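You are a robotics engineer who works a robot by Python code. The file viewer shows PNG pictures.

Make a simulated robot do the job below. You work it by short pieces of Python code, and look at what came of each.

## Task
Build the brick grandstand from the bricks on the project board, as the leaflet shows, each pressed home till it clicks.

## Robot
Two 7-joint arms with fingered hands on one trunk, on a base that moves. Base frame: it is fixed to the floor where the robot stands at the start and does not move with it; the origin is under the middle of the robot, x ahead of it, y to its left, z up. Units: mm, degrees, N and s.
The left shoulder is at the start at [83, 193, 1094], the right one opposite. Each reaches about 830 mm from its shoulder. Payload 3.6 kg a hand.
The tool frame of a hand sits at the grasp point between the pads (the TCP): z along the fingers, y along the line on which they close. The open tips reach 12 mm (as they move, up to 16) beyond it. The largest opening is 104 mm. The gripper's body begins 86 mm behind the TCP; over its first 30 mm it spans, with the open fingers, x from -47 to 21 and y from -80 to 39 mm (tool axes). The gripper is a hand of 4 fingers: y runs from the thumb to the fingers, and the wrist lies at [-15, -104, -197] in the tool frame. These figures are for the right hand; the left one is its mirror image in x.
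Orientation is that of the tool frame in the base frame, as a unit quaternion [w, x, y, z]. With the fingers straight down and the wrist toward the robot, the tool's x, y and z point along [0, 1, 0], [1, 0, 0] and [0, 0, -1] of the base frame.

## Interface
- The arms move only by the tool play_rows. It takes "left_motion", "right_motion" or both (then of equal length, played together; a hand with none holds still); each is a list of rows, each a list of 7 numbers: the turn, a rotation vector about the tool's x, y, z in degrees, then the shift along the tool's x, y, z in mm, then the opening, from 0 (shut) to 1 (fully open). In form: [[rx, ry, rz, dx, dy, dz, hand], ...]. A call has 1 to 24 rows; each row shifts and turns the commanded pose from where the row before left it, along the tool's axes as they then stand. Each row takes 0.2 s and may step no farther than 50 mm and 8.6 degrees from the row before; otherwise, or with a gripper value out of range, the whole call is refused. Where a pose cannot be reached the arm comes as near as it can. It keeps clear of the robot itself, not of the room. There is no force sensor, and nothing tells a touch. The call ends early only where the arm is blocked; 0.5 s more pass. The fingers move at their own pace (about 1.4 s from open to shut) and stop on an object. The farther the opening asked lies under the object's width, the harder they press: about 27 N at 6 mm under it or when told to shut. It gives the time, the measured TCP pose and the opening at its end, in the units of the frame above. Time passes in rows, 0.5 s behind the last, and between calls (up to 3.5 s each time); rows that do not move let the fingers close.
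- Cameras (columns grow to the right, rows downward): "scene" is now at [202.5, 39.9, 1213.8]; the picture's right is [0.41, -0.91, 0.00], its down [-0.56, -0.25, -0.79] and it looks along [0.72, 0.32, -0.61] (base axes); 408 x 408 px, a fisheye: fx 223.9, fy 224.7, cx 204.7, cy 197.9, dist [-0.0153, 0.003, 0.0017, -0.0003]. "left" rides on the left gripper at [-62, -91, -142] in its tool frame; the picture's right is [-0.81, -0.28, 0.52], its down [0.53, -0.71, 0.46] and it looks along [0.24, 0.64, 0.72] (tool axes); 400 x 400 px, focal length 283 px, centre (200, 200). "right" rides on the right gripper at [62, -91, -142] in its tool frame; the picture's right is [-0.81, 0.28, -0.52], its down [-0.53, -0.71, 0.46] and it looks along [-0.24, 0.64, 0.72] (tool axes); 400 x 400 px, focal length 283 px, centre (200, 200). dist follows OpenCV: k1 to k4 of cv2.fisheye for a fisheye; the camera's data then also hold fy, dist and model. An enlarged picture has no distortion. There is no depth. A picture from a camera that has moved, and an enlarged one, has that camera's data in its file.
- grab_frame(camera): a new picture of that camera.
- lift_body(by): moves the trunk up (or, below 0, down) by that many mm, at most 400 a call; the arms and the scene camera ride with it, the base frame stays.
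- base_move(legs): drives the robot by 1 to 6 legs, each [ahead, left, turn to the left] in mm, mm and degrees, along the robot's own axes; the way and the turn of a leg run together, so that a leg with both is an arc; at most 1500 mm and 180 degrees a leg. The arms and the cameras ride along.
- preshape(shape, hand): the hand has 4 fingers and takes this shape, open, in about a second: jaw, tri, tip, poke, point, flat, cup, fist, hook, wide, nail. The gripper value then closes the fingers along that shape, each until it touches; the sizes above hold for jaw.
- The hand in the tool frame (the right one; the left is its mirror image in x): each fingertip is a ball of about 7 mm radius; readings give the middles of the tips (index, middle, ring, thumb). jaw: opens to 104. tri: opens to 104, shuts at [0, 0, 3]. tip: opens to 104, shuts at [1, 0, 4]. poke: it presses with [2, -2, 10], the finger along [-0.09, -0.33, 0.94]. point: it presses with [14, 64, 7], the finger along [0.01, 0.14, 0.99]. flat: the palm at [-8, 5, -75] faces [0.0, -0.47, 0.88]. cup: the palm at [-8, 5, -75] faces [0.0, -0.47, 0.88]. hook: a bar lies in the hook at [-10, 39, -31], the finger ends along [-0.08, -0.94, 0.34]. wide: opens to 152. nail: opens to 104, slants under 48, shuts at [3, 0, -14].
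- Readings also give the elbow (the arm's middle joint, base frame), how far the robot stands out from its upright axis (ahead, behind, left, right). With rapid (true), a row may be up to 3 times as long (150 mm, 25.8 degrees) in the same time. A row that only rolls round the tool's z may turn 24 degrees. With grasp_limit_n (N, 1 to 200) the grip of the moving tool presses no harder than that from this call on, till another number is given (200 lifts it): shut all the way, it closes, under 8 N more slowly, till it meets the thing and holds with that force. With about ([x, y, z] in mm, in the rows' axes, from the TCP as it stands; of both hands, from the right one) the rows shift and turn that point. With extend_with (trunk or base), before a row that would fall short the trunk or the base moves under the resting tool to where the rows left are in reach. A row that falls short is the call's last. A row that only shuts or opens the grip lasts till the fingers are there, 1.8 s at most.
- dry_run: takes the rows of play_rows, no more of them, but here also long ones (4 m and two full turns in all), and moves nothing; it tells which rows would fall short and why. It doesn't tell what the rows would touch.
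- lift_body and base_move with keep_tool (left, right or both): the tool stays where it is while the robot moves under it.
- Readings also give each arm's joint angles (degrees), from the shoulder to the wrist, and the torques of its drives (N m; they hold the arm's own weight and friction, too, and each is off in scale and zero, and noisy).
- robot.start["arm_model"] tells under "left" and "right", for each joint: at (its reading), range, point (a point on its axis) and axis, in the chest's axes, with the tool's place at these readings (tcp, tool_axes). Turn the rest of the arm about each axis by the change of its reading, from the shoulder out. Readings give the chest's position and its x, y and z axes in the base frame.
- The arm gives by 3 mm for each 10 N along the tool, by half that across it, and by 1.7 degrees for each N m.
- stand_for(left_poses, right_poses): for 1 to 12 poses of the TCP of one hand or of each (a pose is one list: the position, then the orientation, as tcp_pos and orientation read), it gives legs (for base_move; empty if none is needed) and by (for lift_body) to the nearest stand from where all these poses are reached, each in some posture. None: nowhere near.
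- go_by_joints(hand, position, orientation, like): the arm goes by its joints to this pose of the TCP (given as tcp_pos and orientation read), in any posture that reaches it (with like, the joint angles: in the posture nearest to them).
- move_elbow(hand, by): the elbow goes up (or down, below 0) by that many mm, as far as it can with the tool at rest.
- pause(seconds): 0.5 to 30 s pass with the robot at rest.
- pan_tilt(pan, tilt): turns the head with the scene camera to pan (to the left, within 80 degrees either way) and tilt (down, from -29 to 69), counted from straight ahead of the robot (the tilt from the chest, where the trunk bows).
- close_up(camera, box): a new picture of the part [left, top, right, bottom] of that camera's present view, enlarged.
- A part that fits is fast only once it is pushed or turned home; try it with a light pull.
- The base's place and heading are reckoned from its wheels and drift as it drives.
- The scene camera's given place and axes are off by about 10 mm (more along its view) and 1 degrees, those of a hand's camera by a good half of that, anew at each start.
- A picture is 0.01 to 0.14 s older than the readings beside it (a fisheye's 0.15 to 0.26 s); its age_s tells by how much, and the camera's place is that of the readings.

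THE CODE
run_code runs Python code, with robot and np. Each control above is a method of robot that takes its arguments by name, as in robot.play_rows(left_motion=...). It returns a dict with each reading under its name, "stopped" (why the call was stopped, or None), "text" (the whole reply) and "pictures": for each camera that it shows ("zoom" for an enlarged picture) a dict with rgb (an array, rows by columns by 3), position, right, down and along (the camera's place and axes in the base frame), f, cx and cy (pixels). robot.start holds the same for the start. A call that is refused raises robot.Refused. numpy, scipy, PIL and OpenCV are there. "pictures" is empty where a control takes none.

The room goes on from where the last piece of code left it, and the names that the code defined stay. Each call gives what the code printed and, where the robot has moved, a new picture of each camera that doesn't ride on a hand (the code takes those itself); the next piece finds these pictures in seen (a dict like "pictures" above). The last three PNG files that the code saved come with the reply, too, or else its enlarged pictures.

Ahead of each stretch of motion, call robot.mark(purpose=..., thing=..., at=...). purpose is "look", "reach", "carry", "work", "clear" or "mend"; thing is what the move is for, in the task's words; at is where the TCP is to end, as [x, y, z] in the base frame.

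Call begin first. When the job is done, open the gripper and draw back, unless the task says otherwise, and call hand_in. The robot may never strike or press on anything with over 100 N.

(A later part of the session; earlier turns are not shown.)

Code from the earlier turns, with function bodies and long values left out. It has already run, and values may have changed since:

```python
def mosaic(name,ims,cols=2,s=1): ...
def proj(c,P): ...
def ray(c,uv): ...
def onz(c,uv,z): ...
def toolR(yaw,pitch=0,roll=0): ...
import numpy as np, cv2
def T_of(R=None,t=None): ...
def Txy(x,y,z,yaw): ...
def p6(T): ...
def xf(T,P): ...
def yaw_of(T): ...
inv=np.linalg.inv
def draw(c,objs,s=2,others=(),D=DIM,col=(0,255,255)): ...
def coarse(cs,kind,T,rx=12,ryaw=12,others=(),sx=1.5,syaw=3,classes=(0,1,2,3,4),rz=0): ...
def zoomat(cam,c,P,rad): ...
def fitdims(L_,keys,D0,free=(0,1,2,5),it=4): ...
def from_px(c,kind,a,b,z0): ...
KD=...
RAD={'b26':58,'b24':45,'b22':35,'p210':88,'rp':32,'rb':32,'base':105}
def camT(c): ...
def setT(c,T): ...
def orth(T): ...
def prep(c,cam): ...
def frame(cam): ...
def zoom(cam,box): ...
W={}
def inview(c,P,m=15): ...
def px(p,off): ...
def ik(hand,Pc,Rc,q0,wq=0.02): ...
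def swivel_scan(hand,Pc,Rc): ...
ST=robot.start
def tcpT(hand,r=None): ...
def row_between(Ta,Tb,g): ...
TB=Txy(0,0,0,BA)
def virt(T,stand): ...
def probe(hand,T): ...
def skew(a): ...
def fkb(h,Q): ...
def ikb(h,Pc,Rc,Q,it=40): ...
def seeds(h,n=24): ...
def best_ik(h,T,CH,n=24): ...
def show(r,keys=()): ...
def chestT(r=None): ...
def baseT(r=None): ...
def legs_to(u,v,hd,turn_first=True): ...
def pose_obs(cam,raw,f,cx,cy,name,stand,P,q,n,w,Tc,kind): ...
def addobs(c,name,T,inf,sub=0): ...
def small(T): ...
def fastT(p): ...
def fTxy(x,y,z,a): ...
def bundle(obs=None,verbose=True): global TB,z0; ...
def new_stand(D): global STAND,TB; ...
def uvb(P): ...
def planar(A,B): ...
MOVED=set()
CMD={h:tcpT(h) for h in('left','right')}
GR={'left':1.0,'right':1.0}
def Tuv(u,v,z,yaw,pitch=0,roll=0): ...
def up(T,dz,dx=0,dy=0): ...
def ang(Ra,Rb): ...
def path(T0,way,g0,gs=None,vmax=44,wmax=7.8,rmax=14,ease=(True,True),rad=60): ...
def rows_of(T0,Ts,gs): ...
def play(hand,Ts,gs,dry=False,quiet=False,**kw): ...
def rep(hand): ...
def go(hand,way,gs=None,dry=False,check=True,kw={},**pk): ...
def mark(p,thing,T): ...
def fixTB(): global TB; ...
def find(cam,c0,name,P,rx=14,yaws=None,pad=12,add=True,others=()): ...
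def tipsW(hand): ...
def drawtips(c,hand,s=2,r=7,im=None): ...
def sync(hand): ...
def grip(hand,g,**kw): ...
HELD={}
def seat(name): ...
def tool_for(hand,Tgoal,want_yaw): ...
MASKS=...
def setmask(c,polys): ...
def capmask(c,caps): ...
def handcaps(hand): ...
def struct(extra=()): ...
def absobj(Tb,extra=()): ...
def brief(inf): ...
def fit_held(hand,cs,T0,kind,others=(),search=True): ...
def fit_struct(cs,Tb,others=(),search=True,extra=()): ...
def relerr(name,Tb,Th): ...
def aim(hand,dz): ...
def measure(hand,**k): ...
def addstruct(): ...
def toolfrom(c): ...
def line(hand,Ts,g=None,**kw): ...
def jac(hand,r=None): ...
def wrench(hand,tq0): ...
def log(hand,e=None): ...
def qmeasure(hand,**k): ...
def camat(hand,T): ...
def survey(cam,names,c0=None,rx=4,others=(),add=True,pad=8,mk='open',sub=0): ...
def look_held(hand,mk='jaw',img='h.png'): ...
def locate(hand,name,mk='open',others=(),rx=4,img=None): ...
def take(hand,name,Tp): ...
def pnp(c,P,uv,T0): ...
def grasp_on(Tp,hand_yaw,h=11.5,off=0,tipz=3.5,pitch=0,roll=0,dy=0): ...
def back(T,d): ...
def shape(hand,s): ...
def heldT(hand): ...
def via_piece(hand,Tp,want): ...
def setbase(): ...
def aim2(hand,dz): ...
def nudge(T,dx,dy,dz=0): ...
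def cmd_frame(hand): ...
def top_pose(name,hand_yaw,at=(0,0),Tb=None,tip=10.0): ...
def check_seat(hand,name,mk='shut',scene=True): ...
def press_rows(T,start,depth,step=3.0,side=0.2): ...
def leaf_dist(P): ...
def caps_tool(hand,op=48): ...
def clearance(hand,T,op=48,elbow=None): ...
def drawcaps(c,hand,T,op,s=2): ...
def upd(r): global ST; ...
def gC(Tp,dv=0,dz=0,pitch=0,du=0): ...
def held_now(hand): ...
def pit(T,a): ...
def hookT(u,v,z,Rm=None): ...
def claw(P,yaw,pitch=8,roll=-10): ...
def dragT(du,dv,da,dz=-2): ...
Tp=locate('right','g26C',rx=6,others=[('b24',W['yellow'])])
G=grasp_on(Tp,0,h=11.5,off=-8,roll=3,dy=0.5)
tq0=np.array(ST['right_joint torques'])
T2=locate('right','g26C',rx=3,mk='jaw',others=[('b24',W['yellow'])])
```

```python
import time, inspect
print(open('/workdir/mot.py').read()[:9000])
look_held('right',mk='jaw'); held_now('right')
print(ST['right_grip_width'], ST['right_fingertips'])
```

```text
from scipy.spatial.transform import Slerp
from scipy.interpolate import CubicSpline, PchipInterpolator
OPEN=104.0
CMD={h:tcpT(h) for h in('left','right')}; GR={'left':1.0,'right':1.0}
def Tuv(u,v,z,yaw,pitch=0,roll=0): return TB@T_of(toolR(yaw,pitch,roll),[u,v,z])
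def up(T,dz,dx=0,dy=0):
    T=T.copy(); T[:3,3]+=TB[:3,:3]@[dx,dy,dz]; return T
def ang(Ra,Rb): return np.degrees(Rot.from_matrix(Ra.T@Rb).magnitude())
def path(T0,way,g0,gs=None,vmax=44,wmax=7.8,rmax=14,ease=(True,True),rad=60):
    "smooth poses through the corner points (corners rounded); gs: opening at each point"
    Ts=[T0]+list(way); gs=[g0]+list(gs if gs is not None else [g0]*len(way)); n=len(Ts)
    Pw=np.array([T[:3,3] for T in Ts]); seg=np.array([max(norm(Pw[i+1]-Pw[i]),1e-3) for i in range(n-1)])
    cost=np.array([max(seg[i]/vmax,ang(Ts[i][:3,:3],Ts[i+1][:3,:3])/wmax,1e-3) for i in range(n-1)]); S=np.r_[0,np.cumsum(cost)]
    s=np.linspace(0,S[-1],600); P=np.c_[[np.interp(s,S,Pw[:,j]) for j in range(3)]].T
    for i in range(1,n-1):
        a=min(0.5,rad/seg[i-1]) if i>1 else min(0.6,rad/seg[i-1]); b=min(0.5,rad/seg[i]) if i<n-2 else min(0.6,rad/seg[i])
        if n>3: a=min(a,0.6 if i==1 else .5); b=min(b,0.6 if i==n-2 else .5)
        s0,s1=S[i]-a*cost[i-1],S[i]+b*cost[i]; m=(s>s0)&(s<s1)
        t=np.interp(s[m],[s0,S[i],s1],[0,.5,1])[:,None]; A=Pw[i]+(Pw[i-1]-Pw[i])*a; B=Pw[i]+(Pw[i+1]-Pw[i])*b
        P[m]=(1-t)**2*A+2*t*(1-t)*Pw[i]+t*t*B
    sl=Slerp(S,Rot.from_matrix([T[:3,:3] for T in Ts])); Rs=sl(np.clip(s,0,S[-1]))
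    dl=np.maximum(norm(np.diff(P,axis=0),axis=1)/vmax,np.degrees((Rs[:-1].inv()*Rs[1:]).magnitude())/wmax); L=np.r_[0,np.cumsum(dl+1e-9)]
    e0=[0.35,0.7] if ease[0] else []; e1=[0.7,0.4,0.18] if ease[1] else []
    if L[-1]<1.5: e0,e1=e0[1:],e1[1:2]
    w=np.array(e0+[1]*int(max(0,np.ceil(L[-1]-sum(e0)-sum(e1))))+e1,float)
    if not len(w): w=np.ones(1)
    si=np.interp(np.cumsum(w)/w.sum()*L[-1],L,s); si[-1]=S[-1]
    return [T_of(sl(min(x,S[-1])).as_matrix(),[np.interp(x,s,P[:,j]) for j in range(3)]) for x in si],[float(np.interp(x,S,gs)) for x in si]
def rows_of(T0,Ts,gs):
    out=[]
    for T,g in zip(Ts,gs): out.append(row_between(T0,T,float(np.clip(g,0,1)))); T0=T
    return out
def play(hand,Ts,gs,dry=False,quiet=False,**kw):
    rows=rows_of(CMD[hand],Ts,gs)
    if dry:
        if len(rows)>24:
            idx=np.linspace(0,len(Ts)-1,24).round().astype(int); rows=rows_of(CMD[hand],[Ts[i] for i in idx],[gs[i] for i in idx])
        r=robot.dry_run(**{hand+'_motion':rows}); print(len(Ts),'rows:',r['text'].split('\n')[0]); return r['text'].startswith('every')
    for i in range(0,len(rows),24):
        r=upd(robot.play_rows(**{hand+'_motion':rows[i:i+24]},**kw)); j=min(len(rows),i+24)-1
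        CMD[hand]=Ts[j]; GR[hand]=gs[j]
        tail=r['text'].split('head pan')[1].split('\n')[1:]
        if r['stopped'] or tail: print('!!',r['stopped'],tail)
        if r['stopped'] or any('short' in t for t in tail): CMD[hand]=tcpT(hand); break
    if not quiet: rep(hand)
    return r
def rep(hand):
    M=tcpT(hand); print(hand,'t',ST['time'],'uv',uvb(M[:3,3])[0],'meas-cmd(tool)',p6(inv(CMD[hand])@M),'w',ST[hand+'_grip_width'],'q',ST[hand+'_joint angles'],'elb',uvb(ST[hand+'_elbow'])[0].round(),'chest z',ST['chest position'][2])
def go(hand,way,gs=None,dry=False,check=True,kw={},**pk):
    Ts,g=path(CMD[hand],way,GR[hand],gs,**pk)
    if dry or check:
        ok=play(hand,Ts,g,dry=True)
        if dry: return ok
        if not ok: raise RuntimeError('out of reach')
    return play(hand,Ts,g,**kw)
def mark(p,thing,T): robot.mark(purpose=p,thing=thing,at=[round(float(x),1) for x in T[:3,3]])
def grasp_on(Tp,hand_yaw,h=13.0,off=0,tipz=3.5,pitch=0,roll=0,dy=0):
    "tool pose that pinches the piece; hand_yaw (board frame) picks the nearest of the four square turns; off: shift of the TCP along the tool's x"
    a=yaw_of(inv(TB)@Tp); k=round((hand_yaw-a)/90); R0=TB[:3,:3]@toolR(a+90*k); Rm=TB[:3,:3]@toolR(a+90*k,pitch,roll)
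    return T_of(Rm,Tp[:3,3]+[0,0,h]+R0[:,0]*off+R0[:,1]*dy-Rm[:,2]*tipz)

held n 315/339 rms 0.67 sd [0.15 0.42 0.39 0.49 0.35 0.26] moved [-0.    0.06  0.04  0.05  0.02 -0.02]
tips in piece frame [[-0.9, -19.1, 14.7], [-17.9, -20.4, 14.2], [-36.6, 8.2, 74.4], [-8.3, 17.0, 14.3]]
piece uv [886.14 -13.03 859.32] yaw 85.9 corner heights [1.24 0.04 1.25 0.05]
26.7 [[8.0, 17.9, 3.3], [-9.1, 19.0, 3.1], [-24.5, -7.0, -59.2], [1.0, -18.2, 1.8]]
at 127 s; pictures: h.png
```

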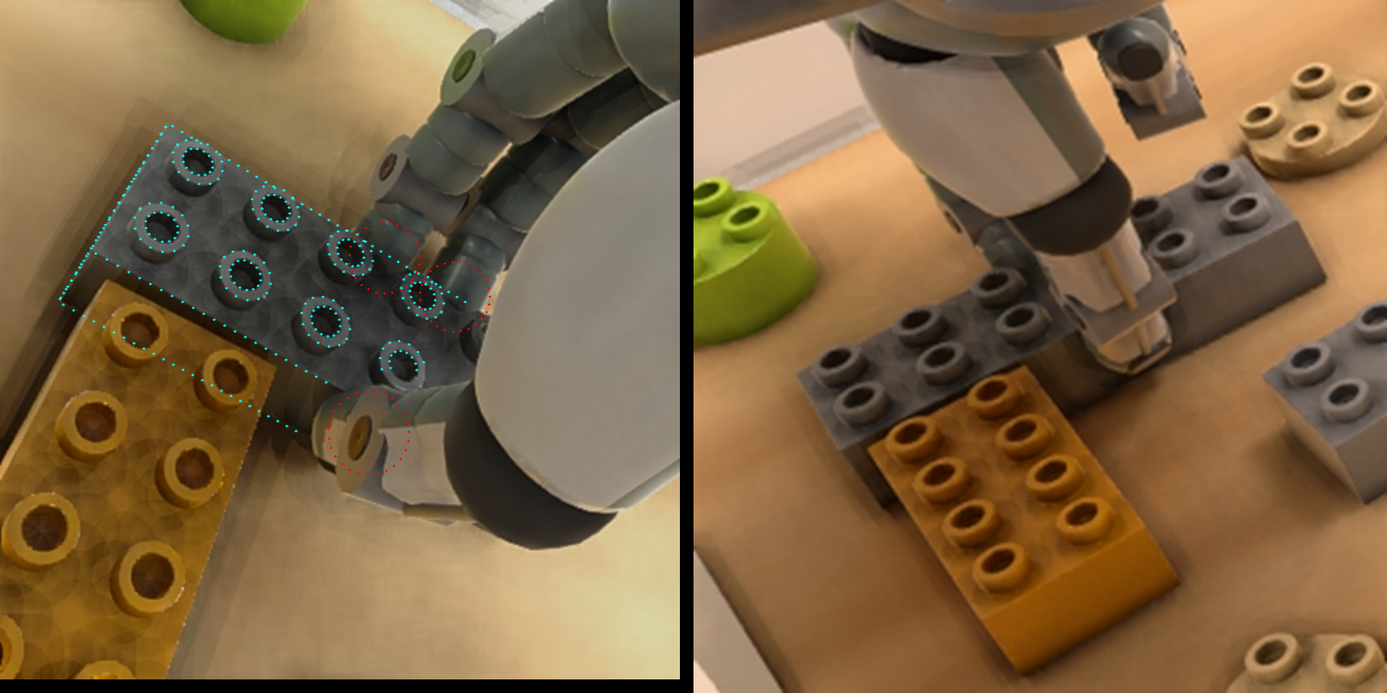

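```python
T0=CMD['right'].copy()
Tg=tool_for('right',W['base']@seat('g26C'),78)
mark('carry','grey 2x6 brick',Tg)
line('right',[up(T0,z) for z in (1.5,4,8,13,19,26,32)])
look_held('right',mk='jaw'); held_now('right')
print(ST['right_grip_width'], ST['right_fingertips'])
```

```text
right t 128.8 uv [884.86 -23.56 906.6 ] meas-cmd(tool) [-2.22 -0.82 -0.87 -0.05  0.07  0.03] w 27.1 q [110.4, 59.1, -93.2, 91.2, 52.7, -60.3, 68.4] elb [ 585. -248. 1154.] chest z 1184.8
held n 112/354 rms 0.84 sd [0.34 0.69 0.85 0.98 0.76 0.78] moved [ 2.34  4.14 -2.44  2.22  0.52  1.48]
tips in piece frame [[-3.1, -26.0, 17.6], [-20.1, -25.6, 16.6], [-39.9, 7.4, 73.1], [-11.2, 17.6, 14.5]]
piece uv [882.41  -9.61 888.85] yaw 87.4 corner heights [31.86 29.36 30.99 28.49]
27.1 [[8.9, 21.4, 4.1], [-8.2, 21.2, 4.1], [-25.1, -6.6, -56.0], [0.1, -22.2, 3.0]]
at 129 s; pictures: scene, h.png
```

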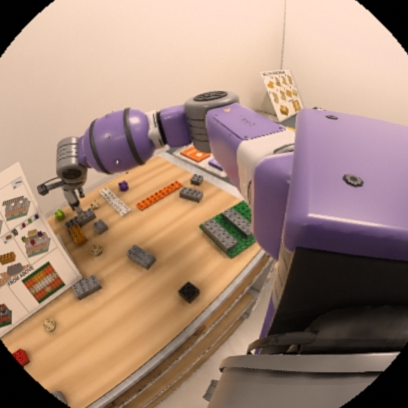

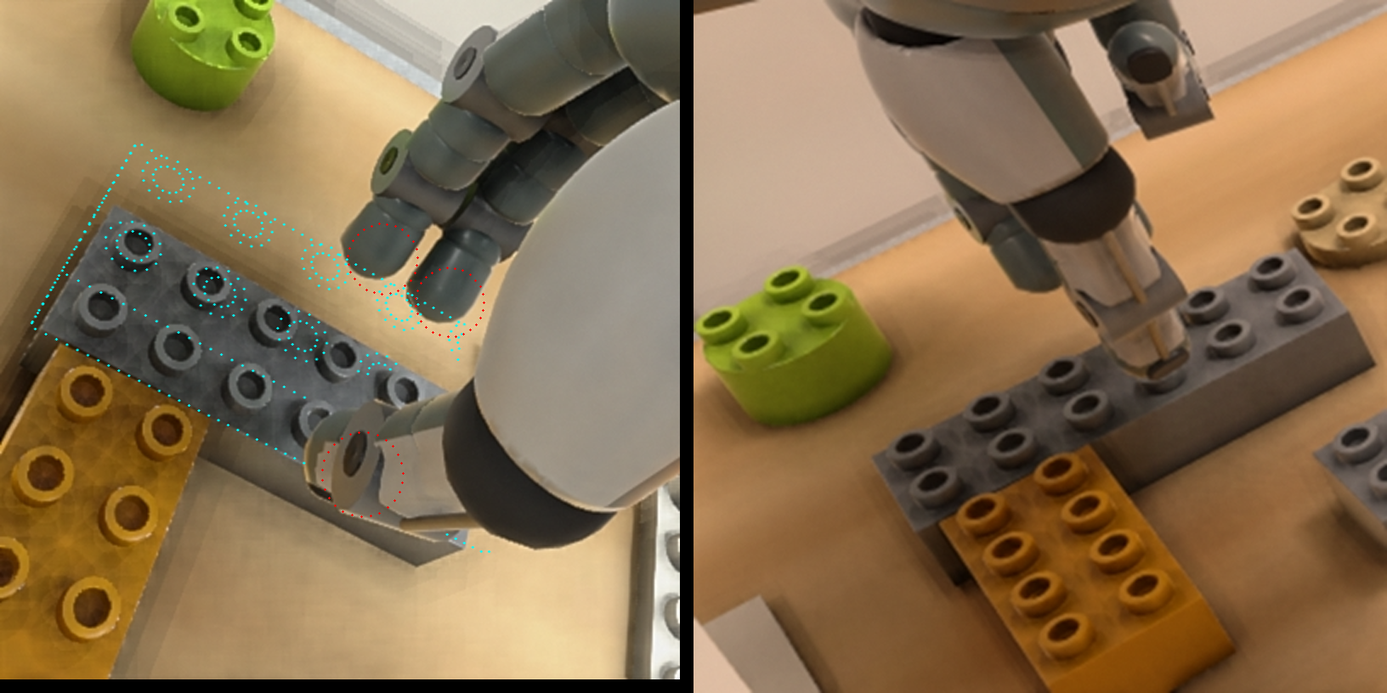

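```python
del HELD['right']
c=frame('right'); Tt=toolfrom(c)
z=zoomat('right',c,xf(Tt,[[0,0,-15]])[0],55)
cs=frame('scene'); z2=zoomat('scene',cs,xf(Tt,[[0,0,-15]])[0],55)
mosaic('h.png',[drawtips(z,'right'),z2['rgb']],2,1.0)
print(z['rgb'].shape,z2['rgb'].shape)
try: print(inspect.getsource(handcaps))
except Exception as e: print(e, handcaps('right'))
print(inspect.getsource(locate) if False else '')
print([k for k in ST])
```

```text
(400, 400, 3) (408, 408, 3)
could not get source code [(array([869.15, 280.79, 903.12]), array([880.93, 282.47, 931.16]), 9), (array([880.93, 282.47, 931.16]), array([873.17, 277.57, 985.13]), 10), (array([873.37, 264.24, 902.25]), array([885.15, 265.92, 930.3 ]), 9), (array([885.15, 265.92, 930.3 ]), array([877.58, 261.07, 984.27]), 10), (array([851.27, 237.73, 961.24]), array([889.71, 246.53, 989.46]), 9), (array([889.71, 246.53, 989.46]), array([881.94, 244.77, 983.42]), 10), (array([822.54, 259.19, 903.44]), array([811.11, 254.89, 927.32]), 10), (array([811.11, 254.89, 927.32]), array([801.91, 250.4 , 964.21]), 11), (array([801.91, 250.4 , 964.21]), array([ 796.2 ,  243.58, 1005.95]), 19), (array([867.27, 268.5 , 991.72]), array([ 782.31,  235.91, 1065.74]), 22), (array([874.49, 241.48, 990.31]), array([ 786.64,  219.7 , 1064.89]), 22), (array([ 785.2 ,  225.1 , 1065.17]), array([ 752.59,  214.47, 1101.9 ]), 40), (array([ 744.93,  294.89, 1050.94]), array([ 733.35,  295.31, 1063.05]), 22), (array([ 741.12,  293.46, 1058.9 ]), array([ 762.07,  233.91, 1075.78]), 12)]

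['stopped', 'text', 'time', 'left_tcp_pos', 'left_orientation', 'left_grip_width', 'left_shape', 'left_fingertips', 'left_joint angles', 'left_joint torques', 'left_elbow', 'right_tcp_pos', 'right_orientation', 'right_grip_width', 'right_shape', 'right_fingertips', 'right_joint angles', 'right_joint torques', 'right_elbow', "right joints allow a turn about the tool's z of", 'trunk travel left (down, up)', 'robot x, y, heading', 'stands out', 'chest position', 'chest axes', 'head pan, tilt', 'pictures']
at 129 s; pictures: h.png
```

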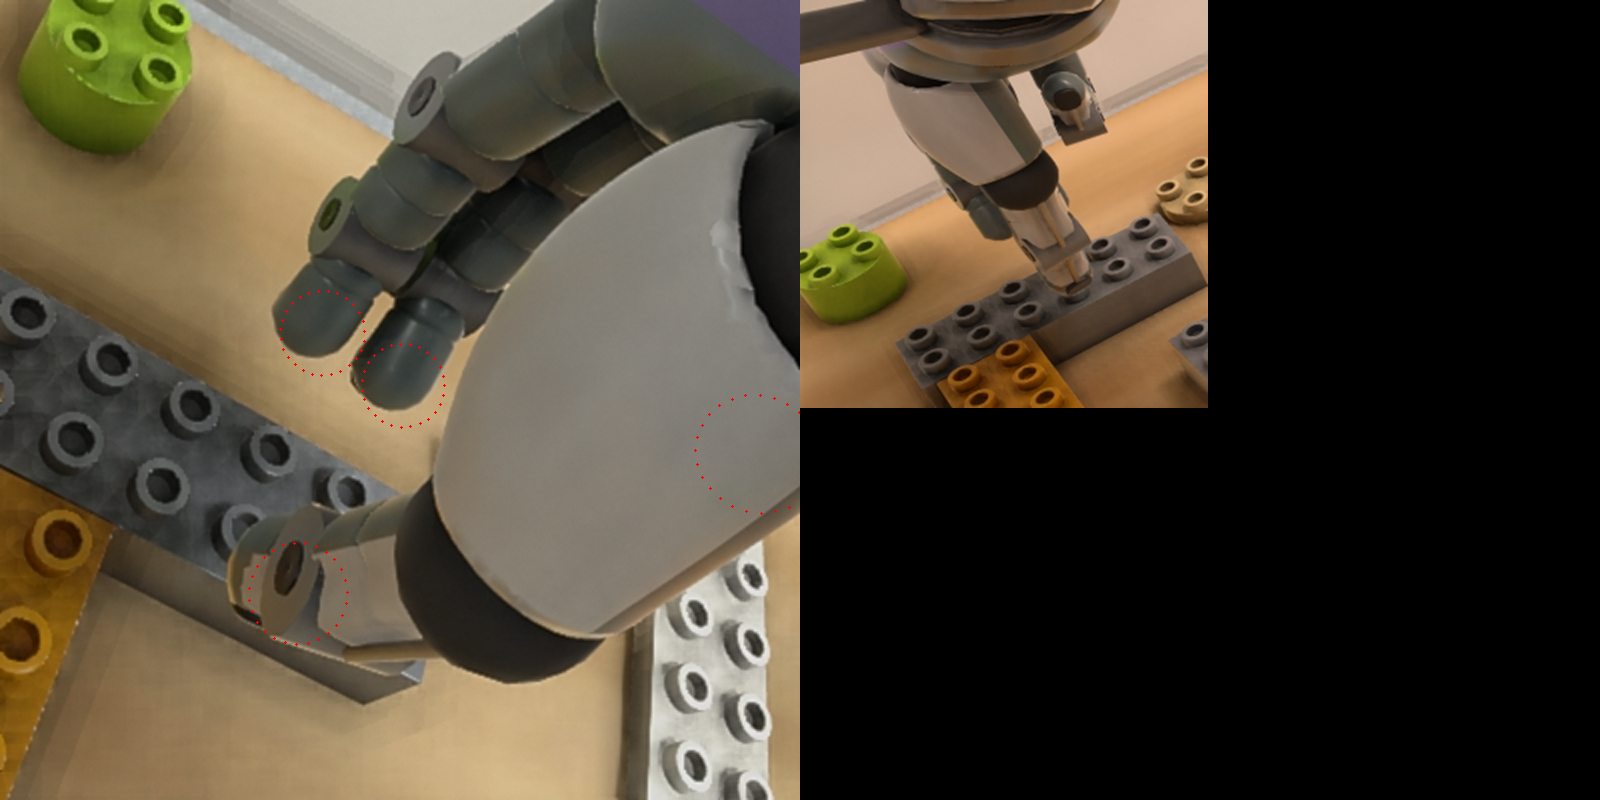

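```python
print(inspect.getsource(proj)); 
def ray_tool(z,px,Tt):
    if 'T' in z: Tc=z['T']
    return None
print(z.keys())
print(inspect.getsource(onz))
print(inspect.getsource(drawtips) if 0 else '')
```

```text
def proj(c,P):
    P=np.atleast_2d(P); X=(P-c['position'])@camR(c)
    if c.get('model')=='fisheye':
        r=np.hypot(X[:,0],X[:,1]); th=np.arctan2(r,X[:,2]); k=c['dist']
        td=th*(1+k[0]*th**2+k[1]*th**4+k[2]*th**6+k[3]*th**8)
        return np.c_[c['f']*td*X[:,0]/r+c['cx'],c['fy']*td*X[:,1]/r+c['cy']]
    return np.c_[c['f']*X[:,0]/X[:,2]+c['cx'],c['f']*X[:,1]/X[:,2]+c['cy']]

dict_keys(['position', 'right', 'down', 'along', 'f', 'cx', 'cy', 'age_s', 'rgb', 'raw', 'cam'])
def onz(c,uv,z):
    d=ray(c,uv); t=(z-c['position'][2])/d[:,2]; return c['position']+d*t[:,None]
at 129 s; pictures: none, as the robot has not moved
```

```python
def onx(c,uv,Tt,x):
    d=ray(c,np.atleast_2d(uv))[0]; o=xf(inv(Tt),[c['position']])[0]; d=Tt[:3,:3].T@d; t=(x-o[0])/d[0]; return (o+d*t).round(1)
for nm,px,xs in [('iDIP',(331,214),(15,17,19)),('iPIP',(422,97),(17,19,21)),('itip',(320,312),(7,9,11)),('tIP',(288,568),(7,9,11))]:
    print(nm,[onx(z,np.array(px)/2,Tt,x) for x in xs])
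# triangulate thumb IP cap and thumb tip with the scene camera
z2=zoomat('scene',cs,xf(Tt,[[0,0,-10]])[0],35)
z=zoomat('right',c,xf(Tt,[[0,0,-5]])[0],40)
mosaic('h.png',[drawtips(z,'right'),drawtips(z2,'right')],2,1.1)
```

```text
iDIP [array([15. , 35.9, -1.9]), array([17. , 30.6, -7.4]), array([ 19. ,  25.3, -12.9])]
iPIP [array([ 17. ,  42.4, -28.3]), array([ 19. ,  36.7, -32.9]), array([ 21. ,  30.9, -37.5])]
itip [array([ 7. , 25. ,  8.5]), array([ 9. , 20.8,  3.4]), array([11. , 16.6, -1.6])]
tIP [array([  7. , -29.6, -10.1]), array([  9. , -31.9, -14.5]), array([ 11. , -34.3, -18.9])]
at 129 s; pictures: h.png
```

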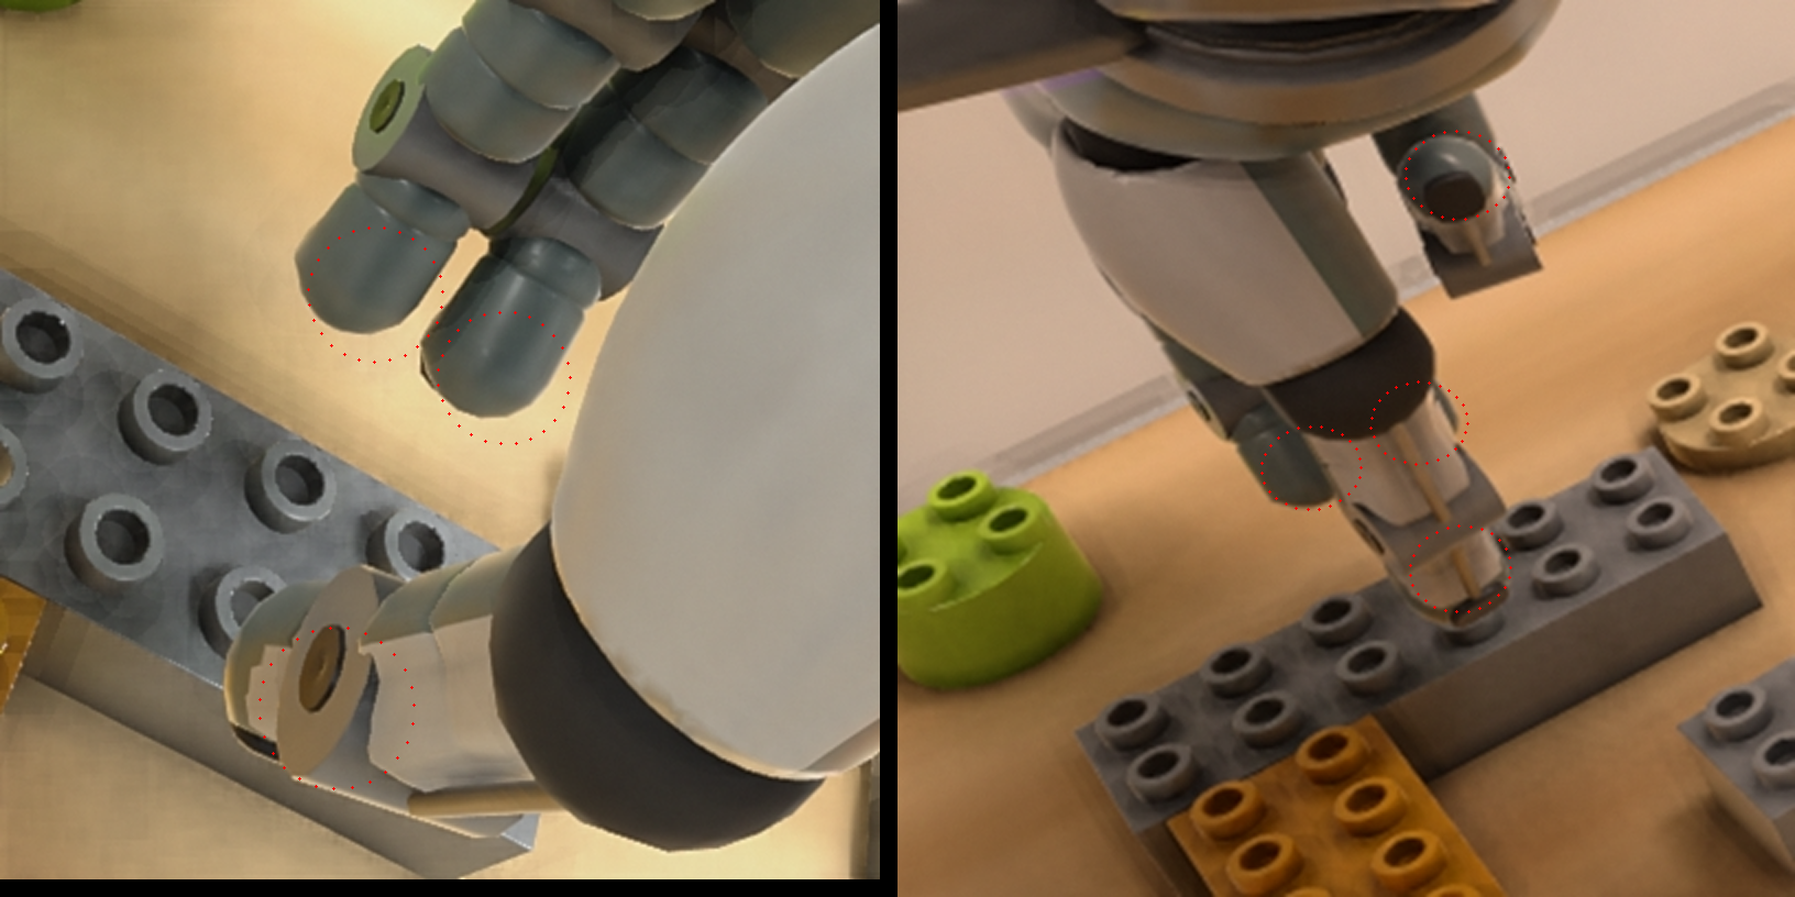

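```python
print(GR); 
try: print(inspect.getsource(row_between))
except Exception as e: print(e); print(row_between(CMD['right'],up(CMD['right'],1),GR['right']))
print(ST['text'])
print(robot.start['text'] if 'text' in robot.start else robot.start.keys())
import os; print(os.listdir('/workdir'))
```

```text
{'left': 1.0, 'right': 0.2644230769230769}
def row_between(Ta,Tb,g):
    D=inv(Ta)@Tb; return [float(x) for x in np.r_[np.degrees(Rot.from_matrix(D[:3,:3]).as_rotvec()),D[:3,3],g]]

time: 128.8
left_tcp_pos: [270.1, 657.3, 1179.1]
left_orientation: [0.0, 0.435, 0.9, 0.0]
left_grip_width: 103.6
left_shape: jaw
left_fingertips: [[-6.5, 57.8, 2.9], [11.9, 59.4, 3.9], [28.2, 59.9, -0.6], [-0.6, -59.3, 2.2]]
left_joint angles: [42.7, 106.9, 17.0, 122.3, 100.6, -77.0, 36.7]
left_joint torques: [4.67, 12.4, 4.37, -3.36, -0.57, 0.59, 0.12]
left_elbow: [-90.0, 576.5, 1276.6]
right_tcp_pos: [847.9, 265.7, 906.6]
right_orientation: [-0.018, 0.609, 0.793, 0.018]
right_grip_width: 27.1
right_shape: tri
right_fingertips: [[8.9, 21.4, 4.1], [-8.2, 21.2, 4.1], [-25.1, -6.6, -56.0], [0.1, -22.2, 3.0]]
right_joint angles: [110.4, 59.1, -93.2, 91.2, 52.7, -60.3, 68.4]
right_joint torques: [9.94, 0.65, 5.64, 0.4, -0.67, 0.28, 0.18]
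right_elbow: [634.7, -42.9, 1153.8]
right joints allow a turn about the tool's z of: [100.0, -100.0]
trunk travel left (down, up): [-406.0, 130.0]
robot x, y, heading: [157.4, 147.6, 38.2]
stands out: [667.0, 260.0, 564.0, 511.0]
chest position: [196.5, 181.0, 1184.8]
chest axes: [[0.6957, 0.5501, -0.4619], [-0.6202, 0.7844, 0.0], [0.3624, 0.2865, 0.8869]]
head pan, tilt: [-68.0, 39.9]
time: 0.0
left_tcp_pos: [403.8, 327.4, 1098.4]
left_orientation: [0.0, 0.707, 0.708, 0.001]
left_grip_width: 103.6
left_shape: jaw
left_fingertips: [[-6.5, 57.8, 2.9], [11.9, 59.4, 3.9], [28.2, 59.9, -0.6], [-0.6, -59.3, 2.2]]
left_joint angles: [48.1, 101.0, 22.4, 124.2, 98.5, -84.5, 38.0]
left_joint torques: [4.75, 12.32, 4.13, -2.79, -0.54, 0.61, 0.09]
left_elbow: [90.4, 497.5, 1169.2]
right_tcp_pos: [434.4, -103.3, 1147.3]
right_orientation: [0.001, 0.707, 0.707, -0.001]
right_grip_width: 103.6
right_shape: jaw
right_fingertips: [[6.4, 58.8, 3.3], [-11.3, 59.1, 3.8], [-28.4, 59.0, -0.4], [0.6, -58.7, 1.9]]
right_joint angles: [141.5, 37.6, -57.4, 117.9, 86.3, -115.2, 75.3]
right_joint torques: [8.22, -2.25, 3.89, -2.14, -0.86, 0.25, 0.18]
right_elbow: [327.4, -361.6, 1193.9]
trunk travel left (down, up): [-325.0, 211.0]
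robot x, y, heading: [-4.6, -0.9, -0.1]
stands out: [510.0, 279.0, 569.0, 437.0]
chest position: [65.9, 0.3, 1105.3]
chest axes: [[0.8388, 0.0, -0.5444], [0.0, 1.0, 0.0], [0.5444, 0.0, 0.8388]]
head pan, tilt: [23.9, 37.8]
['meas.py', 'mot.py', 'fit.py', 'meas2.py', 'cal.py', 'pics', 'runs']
at 129 s; pictures: none, as the robot has not moved
```

```python
Tp=locate('right','g26C',mk='jaw',others=['yellow'],rx=8)
print(uvb(Tp[:3,3]),yaw_of(inv(TB)@Tp)); print(uvb(W['yellow'][:3,3]))
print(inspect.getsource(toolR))
```

```text
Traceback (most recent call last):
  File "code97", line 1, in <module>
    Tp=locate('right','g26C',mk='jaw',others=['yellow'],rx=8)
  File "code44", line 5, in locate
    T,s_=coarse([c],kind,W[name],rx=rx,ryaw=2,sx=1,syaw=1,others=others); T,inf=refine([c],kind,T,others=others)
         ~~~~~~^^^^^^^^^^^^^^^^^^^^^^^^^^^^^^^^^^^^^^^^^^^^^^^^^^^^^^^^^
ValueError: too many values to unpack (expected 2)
at 129 s; pictures: 623_zoom.png
```

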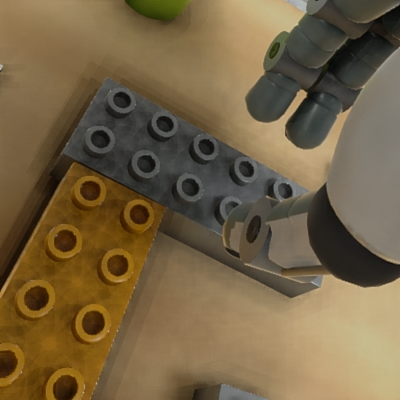

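```python
Tp=locate('right','g26C',mk='jaw',others=[('b24',W['yellow'])],rx=8)
print(uvb(Tp[:3,3]),yaw_of(inv(TB)@Tp)); print(uvb(W['yellow'][:3,3]))
print(uvb(CMD['right'][:3,3]), (inv(TB)@CMD['right'])[:3,:3].round(3))
```

```text
g26C vs map [ 1.5  -1.54  1.81  0.    0.    0.26] score 0.54 n 350/358 rms 0.83 sd [0.09 0.23 0.41 0.15]
[[887.02 -11.81 860.1 ]] 86.68956209062831
[[840.8   17.68 858.22]]
[[887.6  -21.5  907.92]] [[ 0.06  1.    0.01]
 [ 1.   -0.06  0.05]
 [ 0.05  0.01 -1.  ]]
at 129 s; pictures: 625_zoom.png
```

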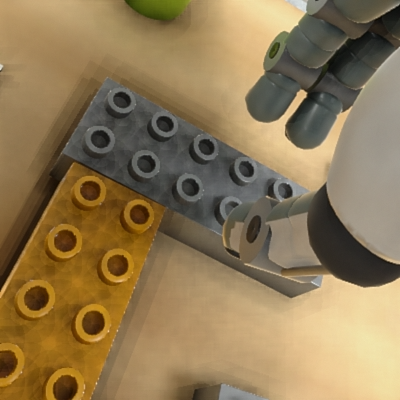

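```python
G=grasp_on(Tp,0,h=9.3,off=-3,tipz=3.8,roll=2)
mark('mend','grey 2x6 brick',G)
T0=CMD['right'].copy()
Ts=[up(G,28),up(G,20),up(G,11),up(G,4),up(G,1),G]
play('right',Ts,[0.42]*6)
def rel(hand,name,mk='jaw',Tp=None,img='h.png'):
    "piece pose from the hand camera, tips in the piece's frame"
    kind=KD[name]; c0=frame(hand); Tt=toolfrom(c0); Th=Tp if Tp is not None else Tt@HELD[hand][1]
    z1=zoomat(hand,c0,Th[:3,3]+[0,0,10],min(RAD[kind],62)+2)
    Th,i1=fit_held(hand,[setmask(z1,MASKS[mk][:1])],Th,kind); H=inv(Tt)@Th
    print(name,brief(i1),'uv',uvb(Th[:3,3])[0].round(1),'tilt',p6(inv(TB)@Th)[3:],'\n tips in piece',xf(inv(H),ST[hand+'_fingertips']).round(1)[[0,1,3]].tolist(),'w',ST[hand+'_grip_width'],'tips',np.array(ST[hand+'_fingertips'])[[0,1,3]].tolist(),'tq',ST[hand+'_joint torques'])
    z2=zoomat('scene',frame('scene'),Th[:3,3]+[0,0,12],min(RAD[kind],60))
    mosaic(img,[drawtips(z1,hand,im=draw(setmask(z1,MASKS[mk][:1]),[(kind,Th)])),cv2.resize(z2['rgb'],(816,816),interpolation=cv2.INTER_CUBIC)],2,0.85)
    return Th,H
Th,H=rel('right','g26C',Tp=Tp)
```

```text
right t 130.3 uv [884.97 -16.32 872.8 ] meas-cmd(tool) [-1.5  -1.78  0.34  0.18  0.31  0.3 ] w 42.1 q [109.4, 56.7, -96.9, 89.1, 50.7, -57.3, 71.6] elb [ 590. -238. 1141.] chest z 1182.1
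g26C n 297/318 rms 0.70 sd [0.17 0.43 0.45 0.48 0.39 0.28] uv [886.  -13.  858.5] tilt [-0.54 -0.36 86.54] 
 tips in piece [[5.5, -28.2, 10.1], [-10.5, -29.3, 9.4], [-2.5, 29.3, 11.5]] w 42.1 tips [[8.0, 28.7, 3.7], [-8.0, 29.9, 3.8], [-0.1, -28.8, 2.8]] tq [9.95, 0.25, 5.66, 0.0, -0.78, 0.27, 0.23]
at 130 s; pictures: scene, h.png
```

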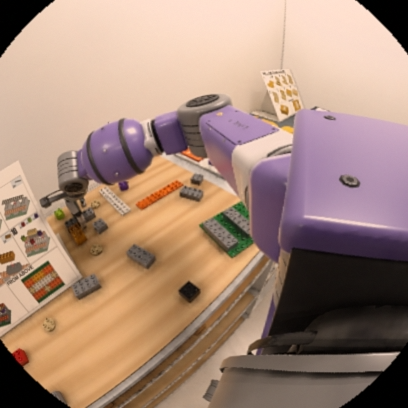

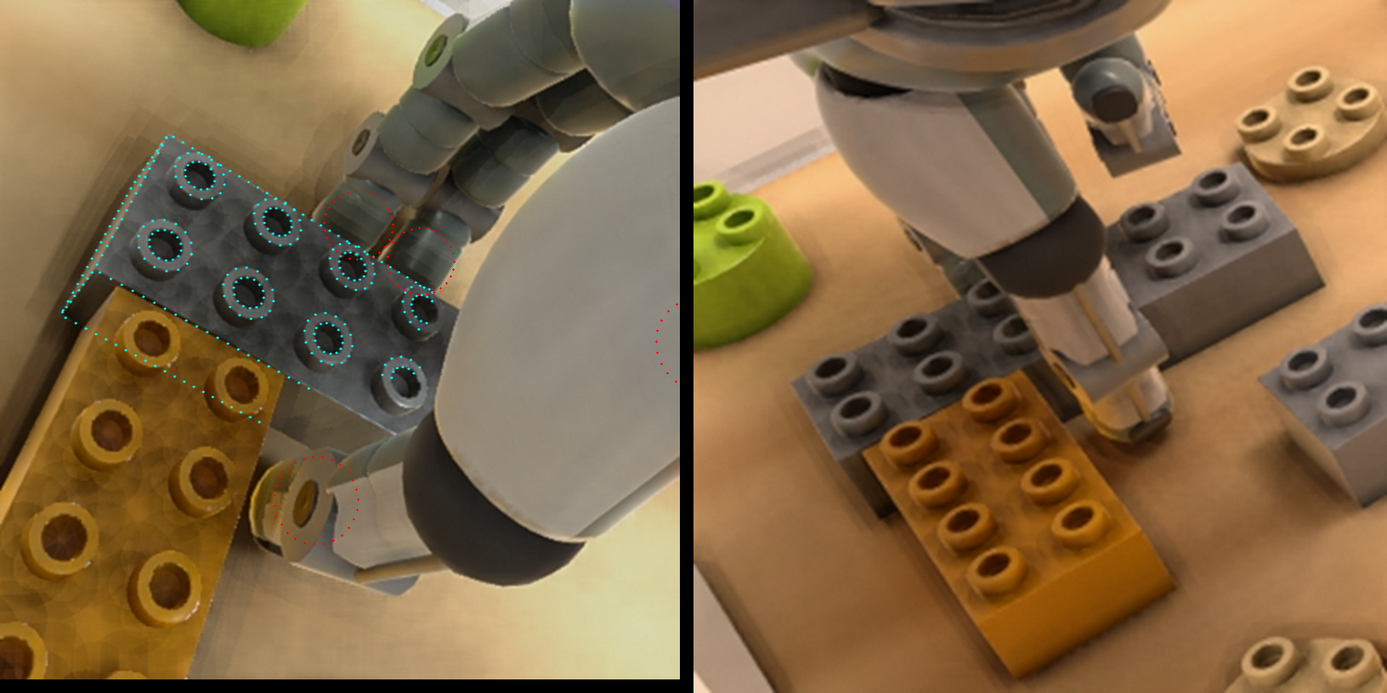

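```python
line('right',[up(CMD['right'],-1.2)],quiet=True) if False else None
grip('right',0.0,grasp_limit_n=5); rep('right')
Th,H=rel('right','g26C',Tp=Th)
```

```text
grip 17.8 [[9.2, 18.9, 5.3], [-7.9, 18.6, 5.2], [-25.1, -6.6, -56.0], [0.4, -20.3, 4.8]] None
right t 131.4 uv [885.32 -14.64 877.8 ] meas-cmd(tool) [ 0.37 -1.53 -4.59 -0.1   0.52  0.21] w 17.8 q [109.8, 56.8, -96.7, 89.1, 50.8, -57.5, 71.5] elb [ 587. -239. 1144.] chest z 1182.2
g26C n 291/314 rms 0.78 sd [0.18 0.49 0.52 0.54 0.39 0.28] uv [886.5 -12.4 860. ] tilt [-0.21 -0.15 85.78] 
 tips in piece [[7.2, -20.6, 12.3], [-9.9, -20.5, 11.7], [-2.0, 18.5, 12.5]] w 17.8 tips [[9.2, 18.9, 5.3], [-7.9, 18.6, 5.2], [0.4, -20.3, 4.8]] tq [6.74, -0.52, 3.18, 1.13, 0.58, 0.05, 0.09]
at 131 s; pictures: scene, h.png
```

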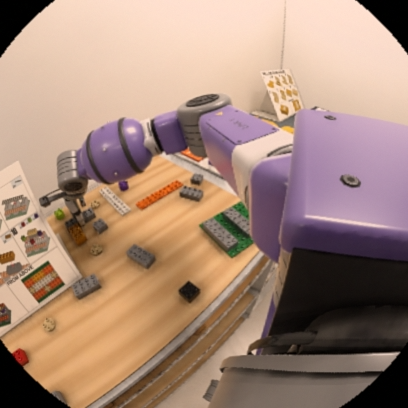

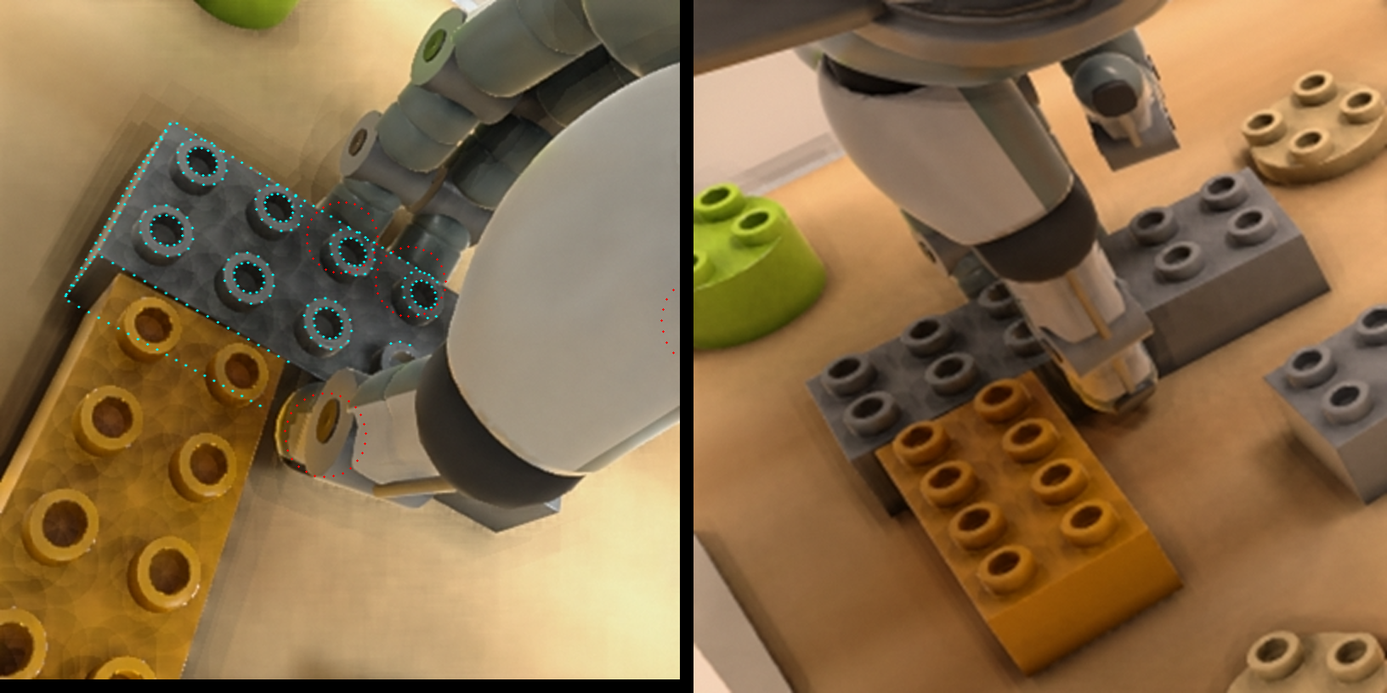

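```python
HELD['right']=('g26C',H); MOVED.add('g26C')
T0=CMD['right'].copy()
line('right',[up(T0,z) for z in (5,11,16)])
Th,H=rel('right','g26C',Tp=Th@Txy(0,0,5,0))
```

```text
right t 132.5 uv [883.65 -14.61 889.2 ] meas-cmd(tool) [ 0.15 -3.2   0.    0.34  0.33  0.31] w 18.5 q [110.8, 57.5, -96.0, 90.3, 52.0, -59.2, 70.5] elb [ 587. -239. 1147.] chest z 1182.0
g26C n 302/320 rms 0.71 sd [0.18 0.4  0.45 0.52 0.37 0.24] uv [880.7 -13.  866.5] tilt [ 1.42  1.98 88.31] 
 tips in piece [[5.8, -18.6, 17.7], [-12.7, -18.7, 17.8], [-2.5, 17.4, 17.7]] w 18.5 tips [[9.0, 15.2, 4.6], [-9.4, 15.9, 3.6], [-0.4, -20.5, 2.9]] tq [10.63, 0.91, 5.94, 0.41, -0.58, 0.29, 0.18]
at 133 s; pictures: scene, h.png
```

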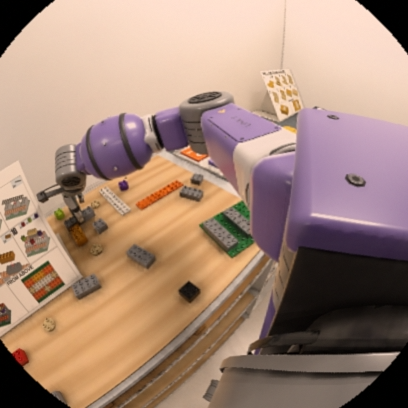

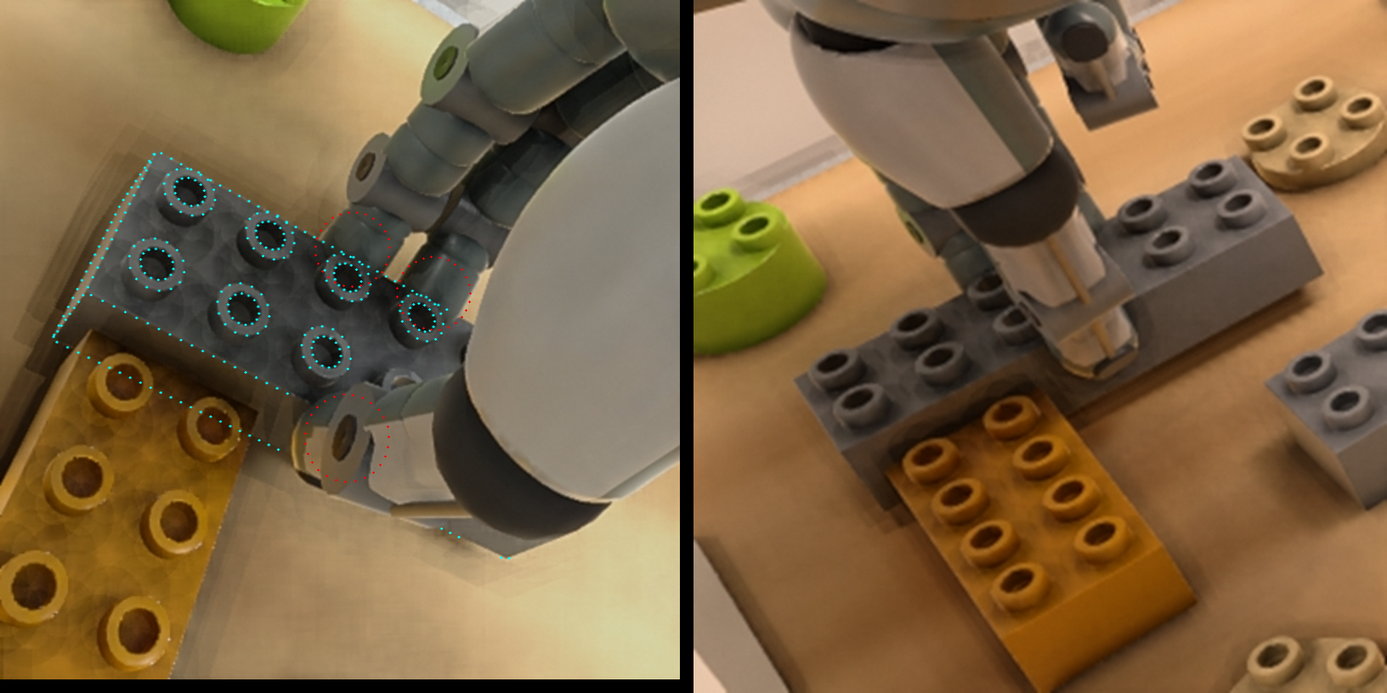

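```python
Th,H=rel('right','g26C',Tp=Th)
cs=frame('scene'); tips=xf(tcpT('right'),ST['right_fingertips'])
z2=zoomat('scene',cs,tips[[0,1,3]].mean(0),28); c=frame('right'); z=zoomat('right',c,tips[[0,1,3]].mean(0),30)
mosaic('h2.png',[z['rgb'],z2['rgb'][:400,:400]],2,2.2)
```

```text
g26C n 298/321 rms 0.72 sd [0.19 0.43 0.45 0.53 0.38 0.26] uv [880.8 -13.  866.4] tilt [ 1.39  1.97 88.32] 
 tips in piece [[5.8, -18.6, 17.8], [-12.7, -18.7, 17.9], [-2.5, 17.4, 17.8]] w 18.5 tips [[9.0, 15.2, 4.6], [-9.4, 15.9, 3.6], [-0.4, -20.5, 2.9]] tq [10.63, 0.91, 5.94, 0.41, -0.58, 0.29, 0.18]
at 133 s; pictures: h.png, h2.png
```

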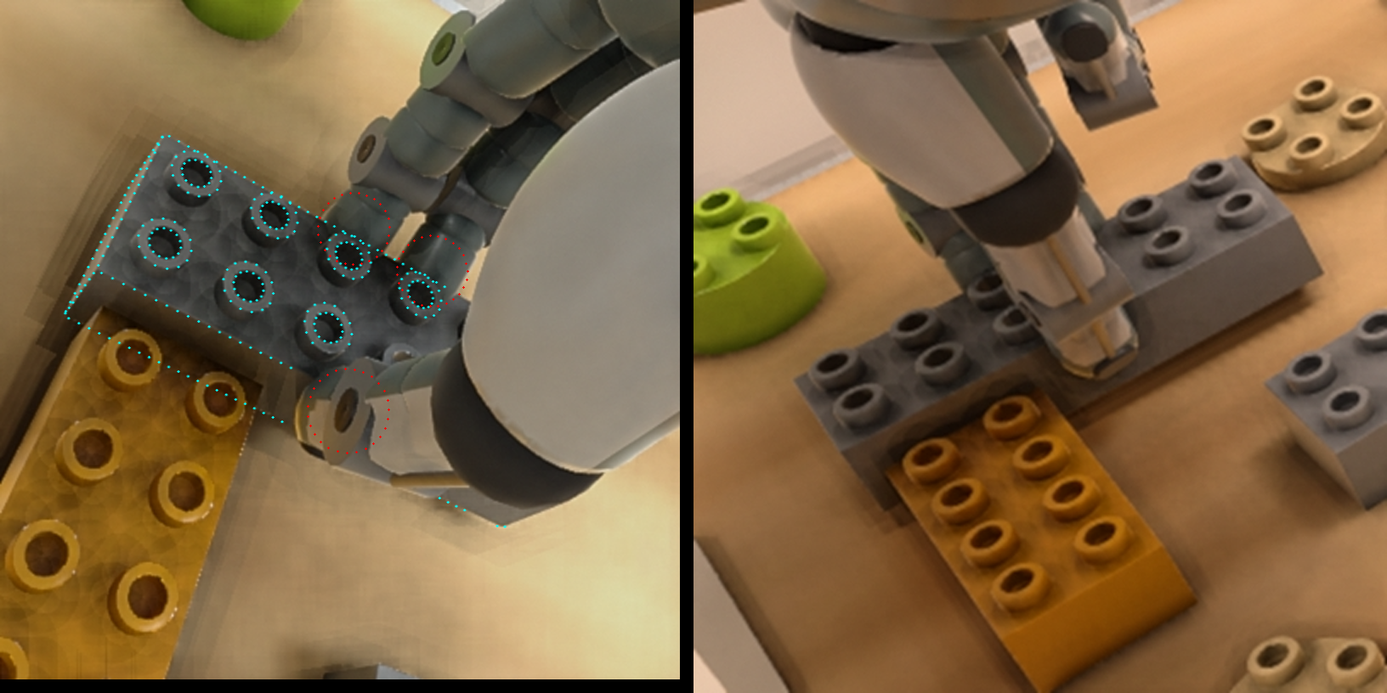

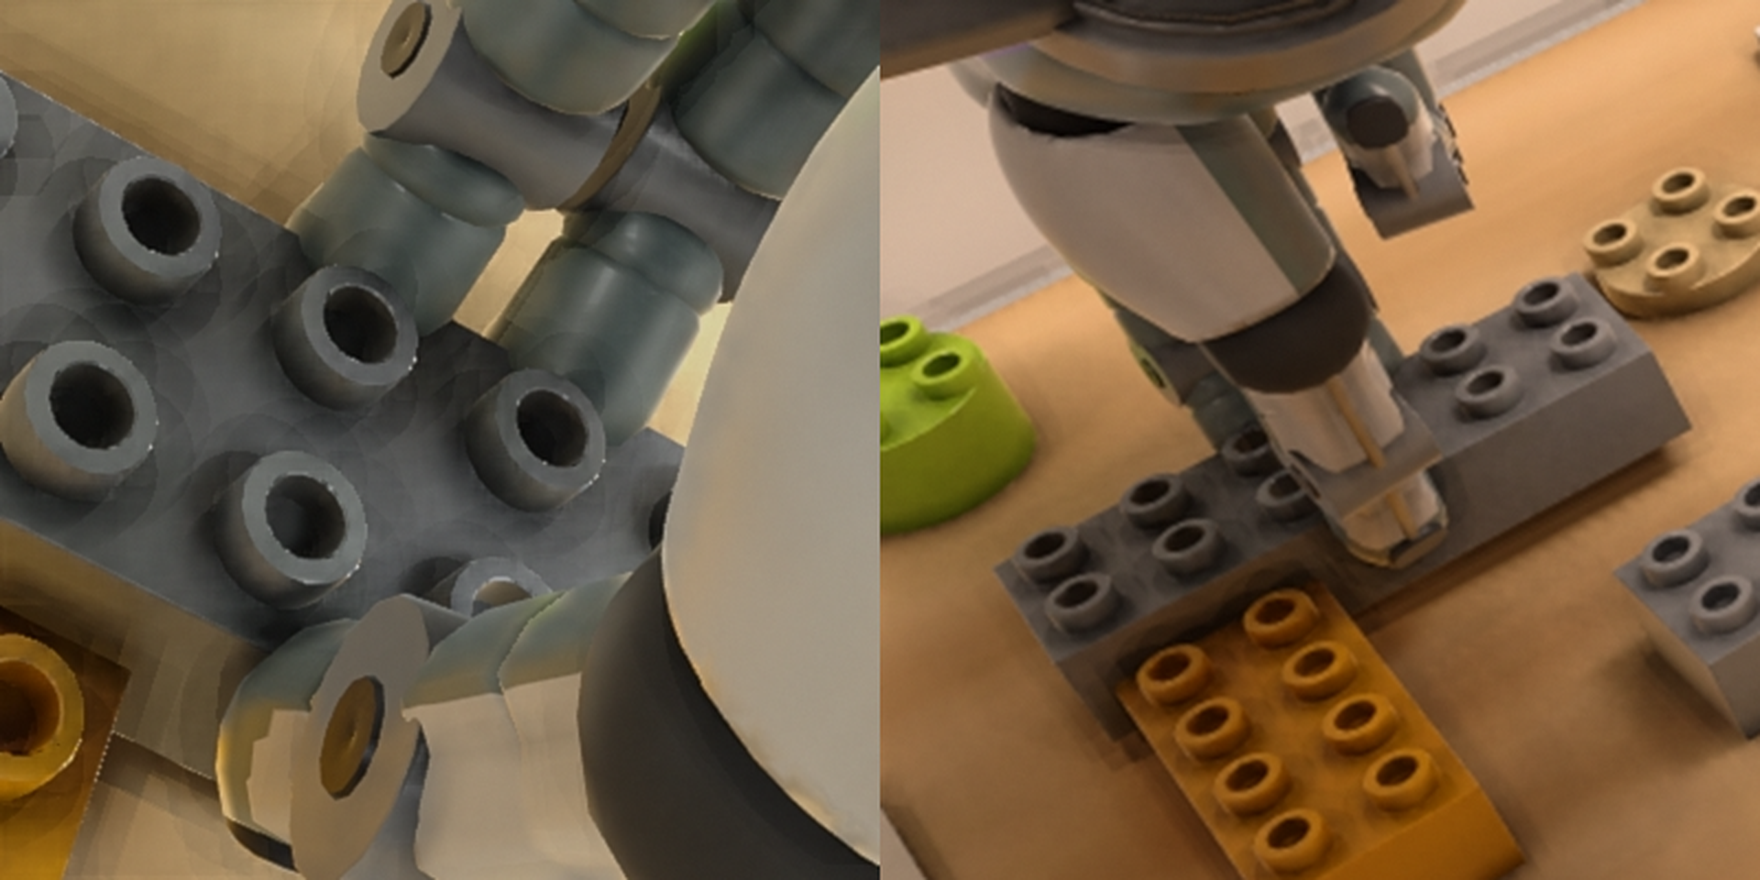

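```python
HELD['right']=('g26C',H)
Tg=tool_for('right',W['base']@seat('g26C'),78)
T0=CMD['right'].copy(); print(uvb(Tg[:3,3]),(inv(TB)@Tg)[:3,:3].round(2))
A=up(T0,36,-6,-8); B=up(Tg,45,8,6); C=up(Tg,11)
Ts,g=path(T0,[A,B,C],0.0,vmax=26,wmax=6,rad=25)
print(len(Ts)); play('right',Ts,g,dry=True)
for T in Ts[::3]: print(uvb(T[:3,3])[0].round(),round(yaw_of(inv(TB)@T)),np.round(clearance('right',T,20,None) if False else 0))
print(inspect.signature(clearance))
```

```text
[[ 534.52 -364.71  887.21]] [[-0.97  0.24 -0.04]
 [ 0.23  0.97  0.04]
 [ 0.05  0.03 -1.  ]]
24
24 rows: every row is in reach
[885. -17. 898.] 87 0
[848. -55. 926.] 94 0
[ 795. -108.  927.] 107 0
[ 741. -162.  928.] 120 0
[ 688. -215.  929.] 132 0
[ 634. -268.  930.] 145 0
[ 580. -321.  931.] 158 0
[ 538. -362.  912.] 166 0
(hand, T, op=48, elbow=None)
at 133 s; pictures: scene
```

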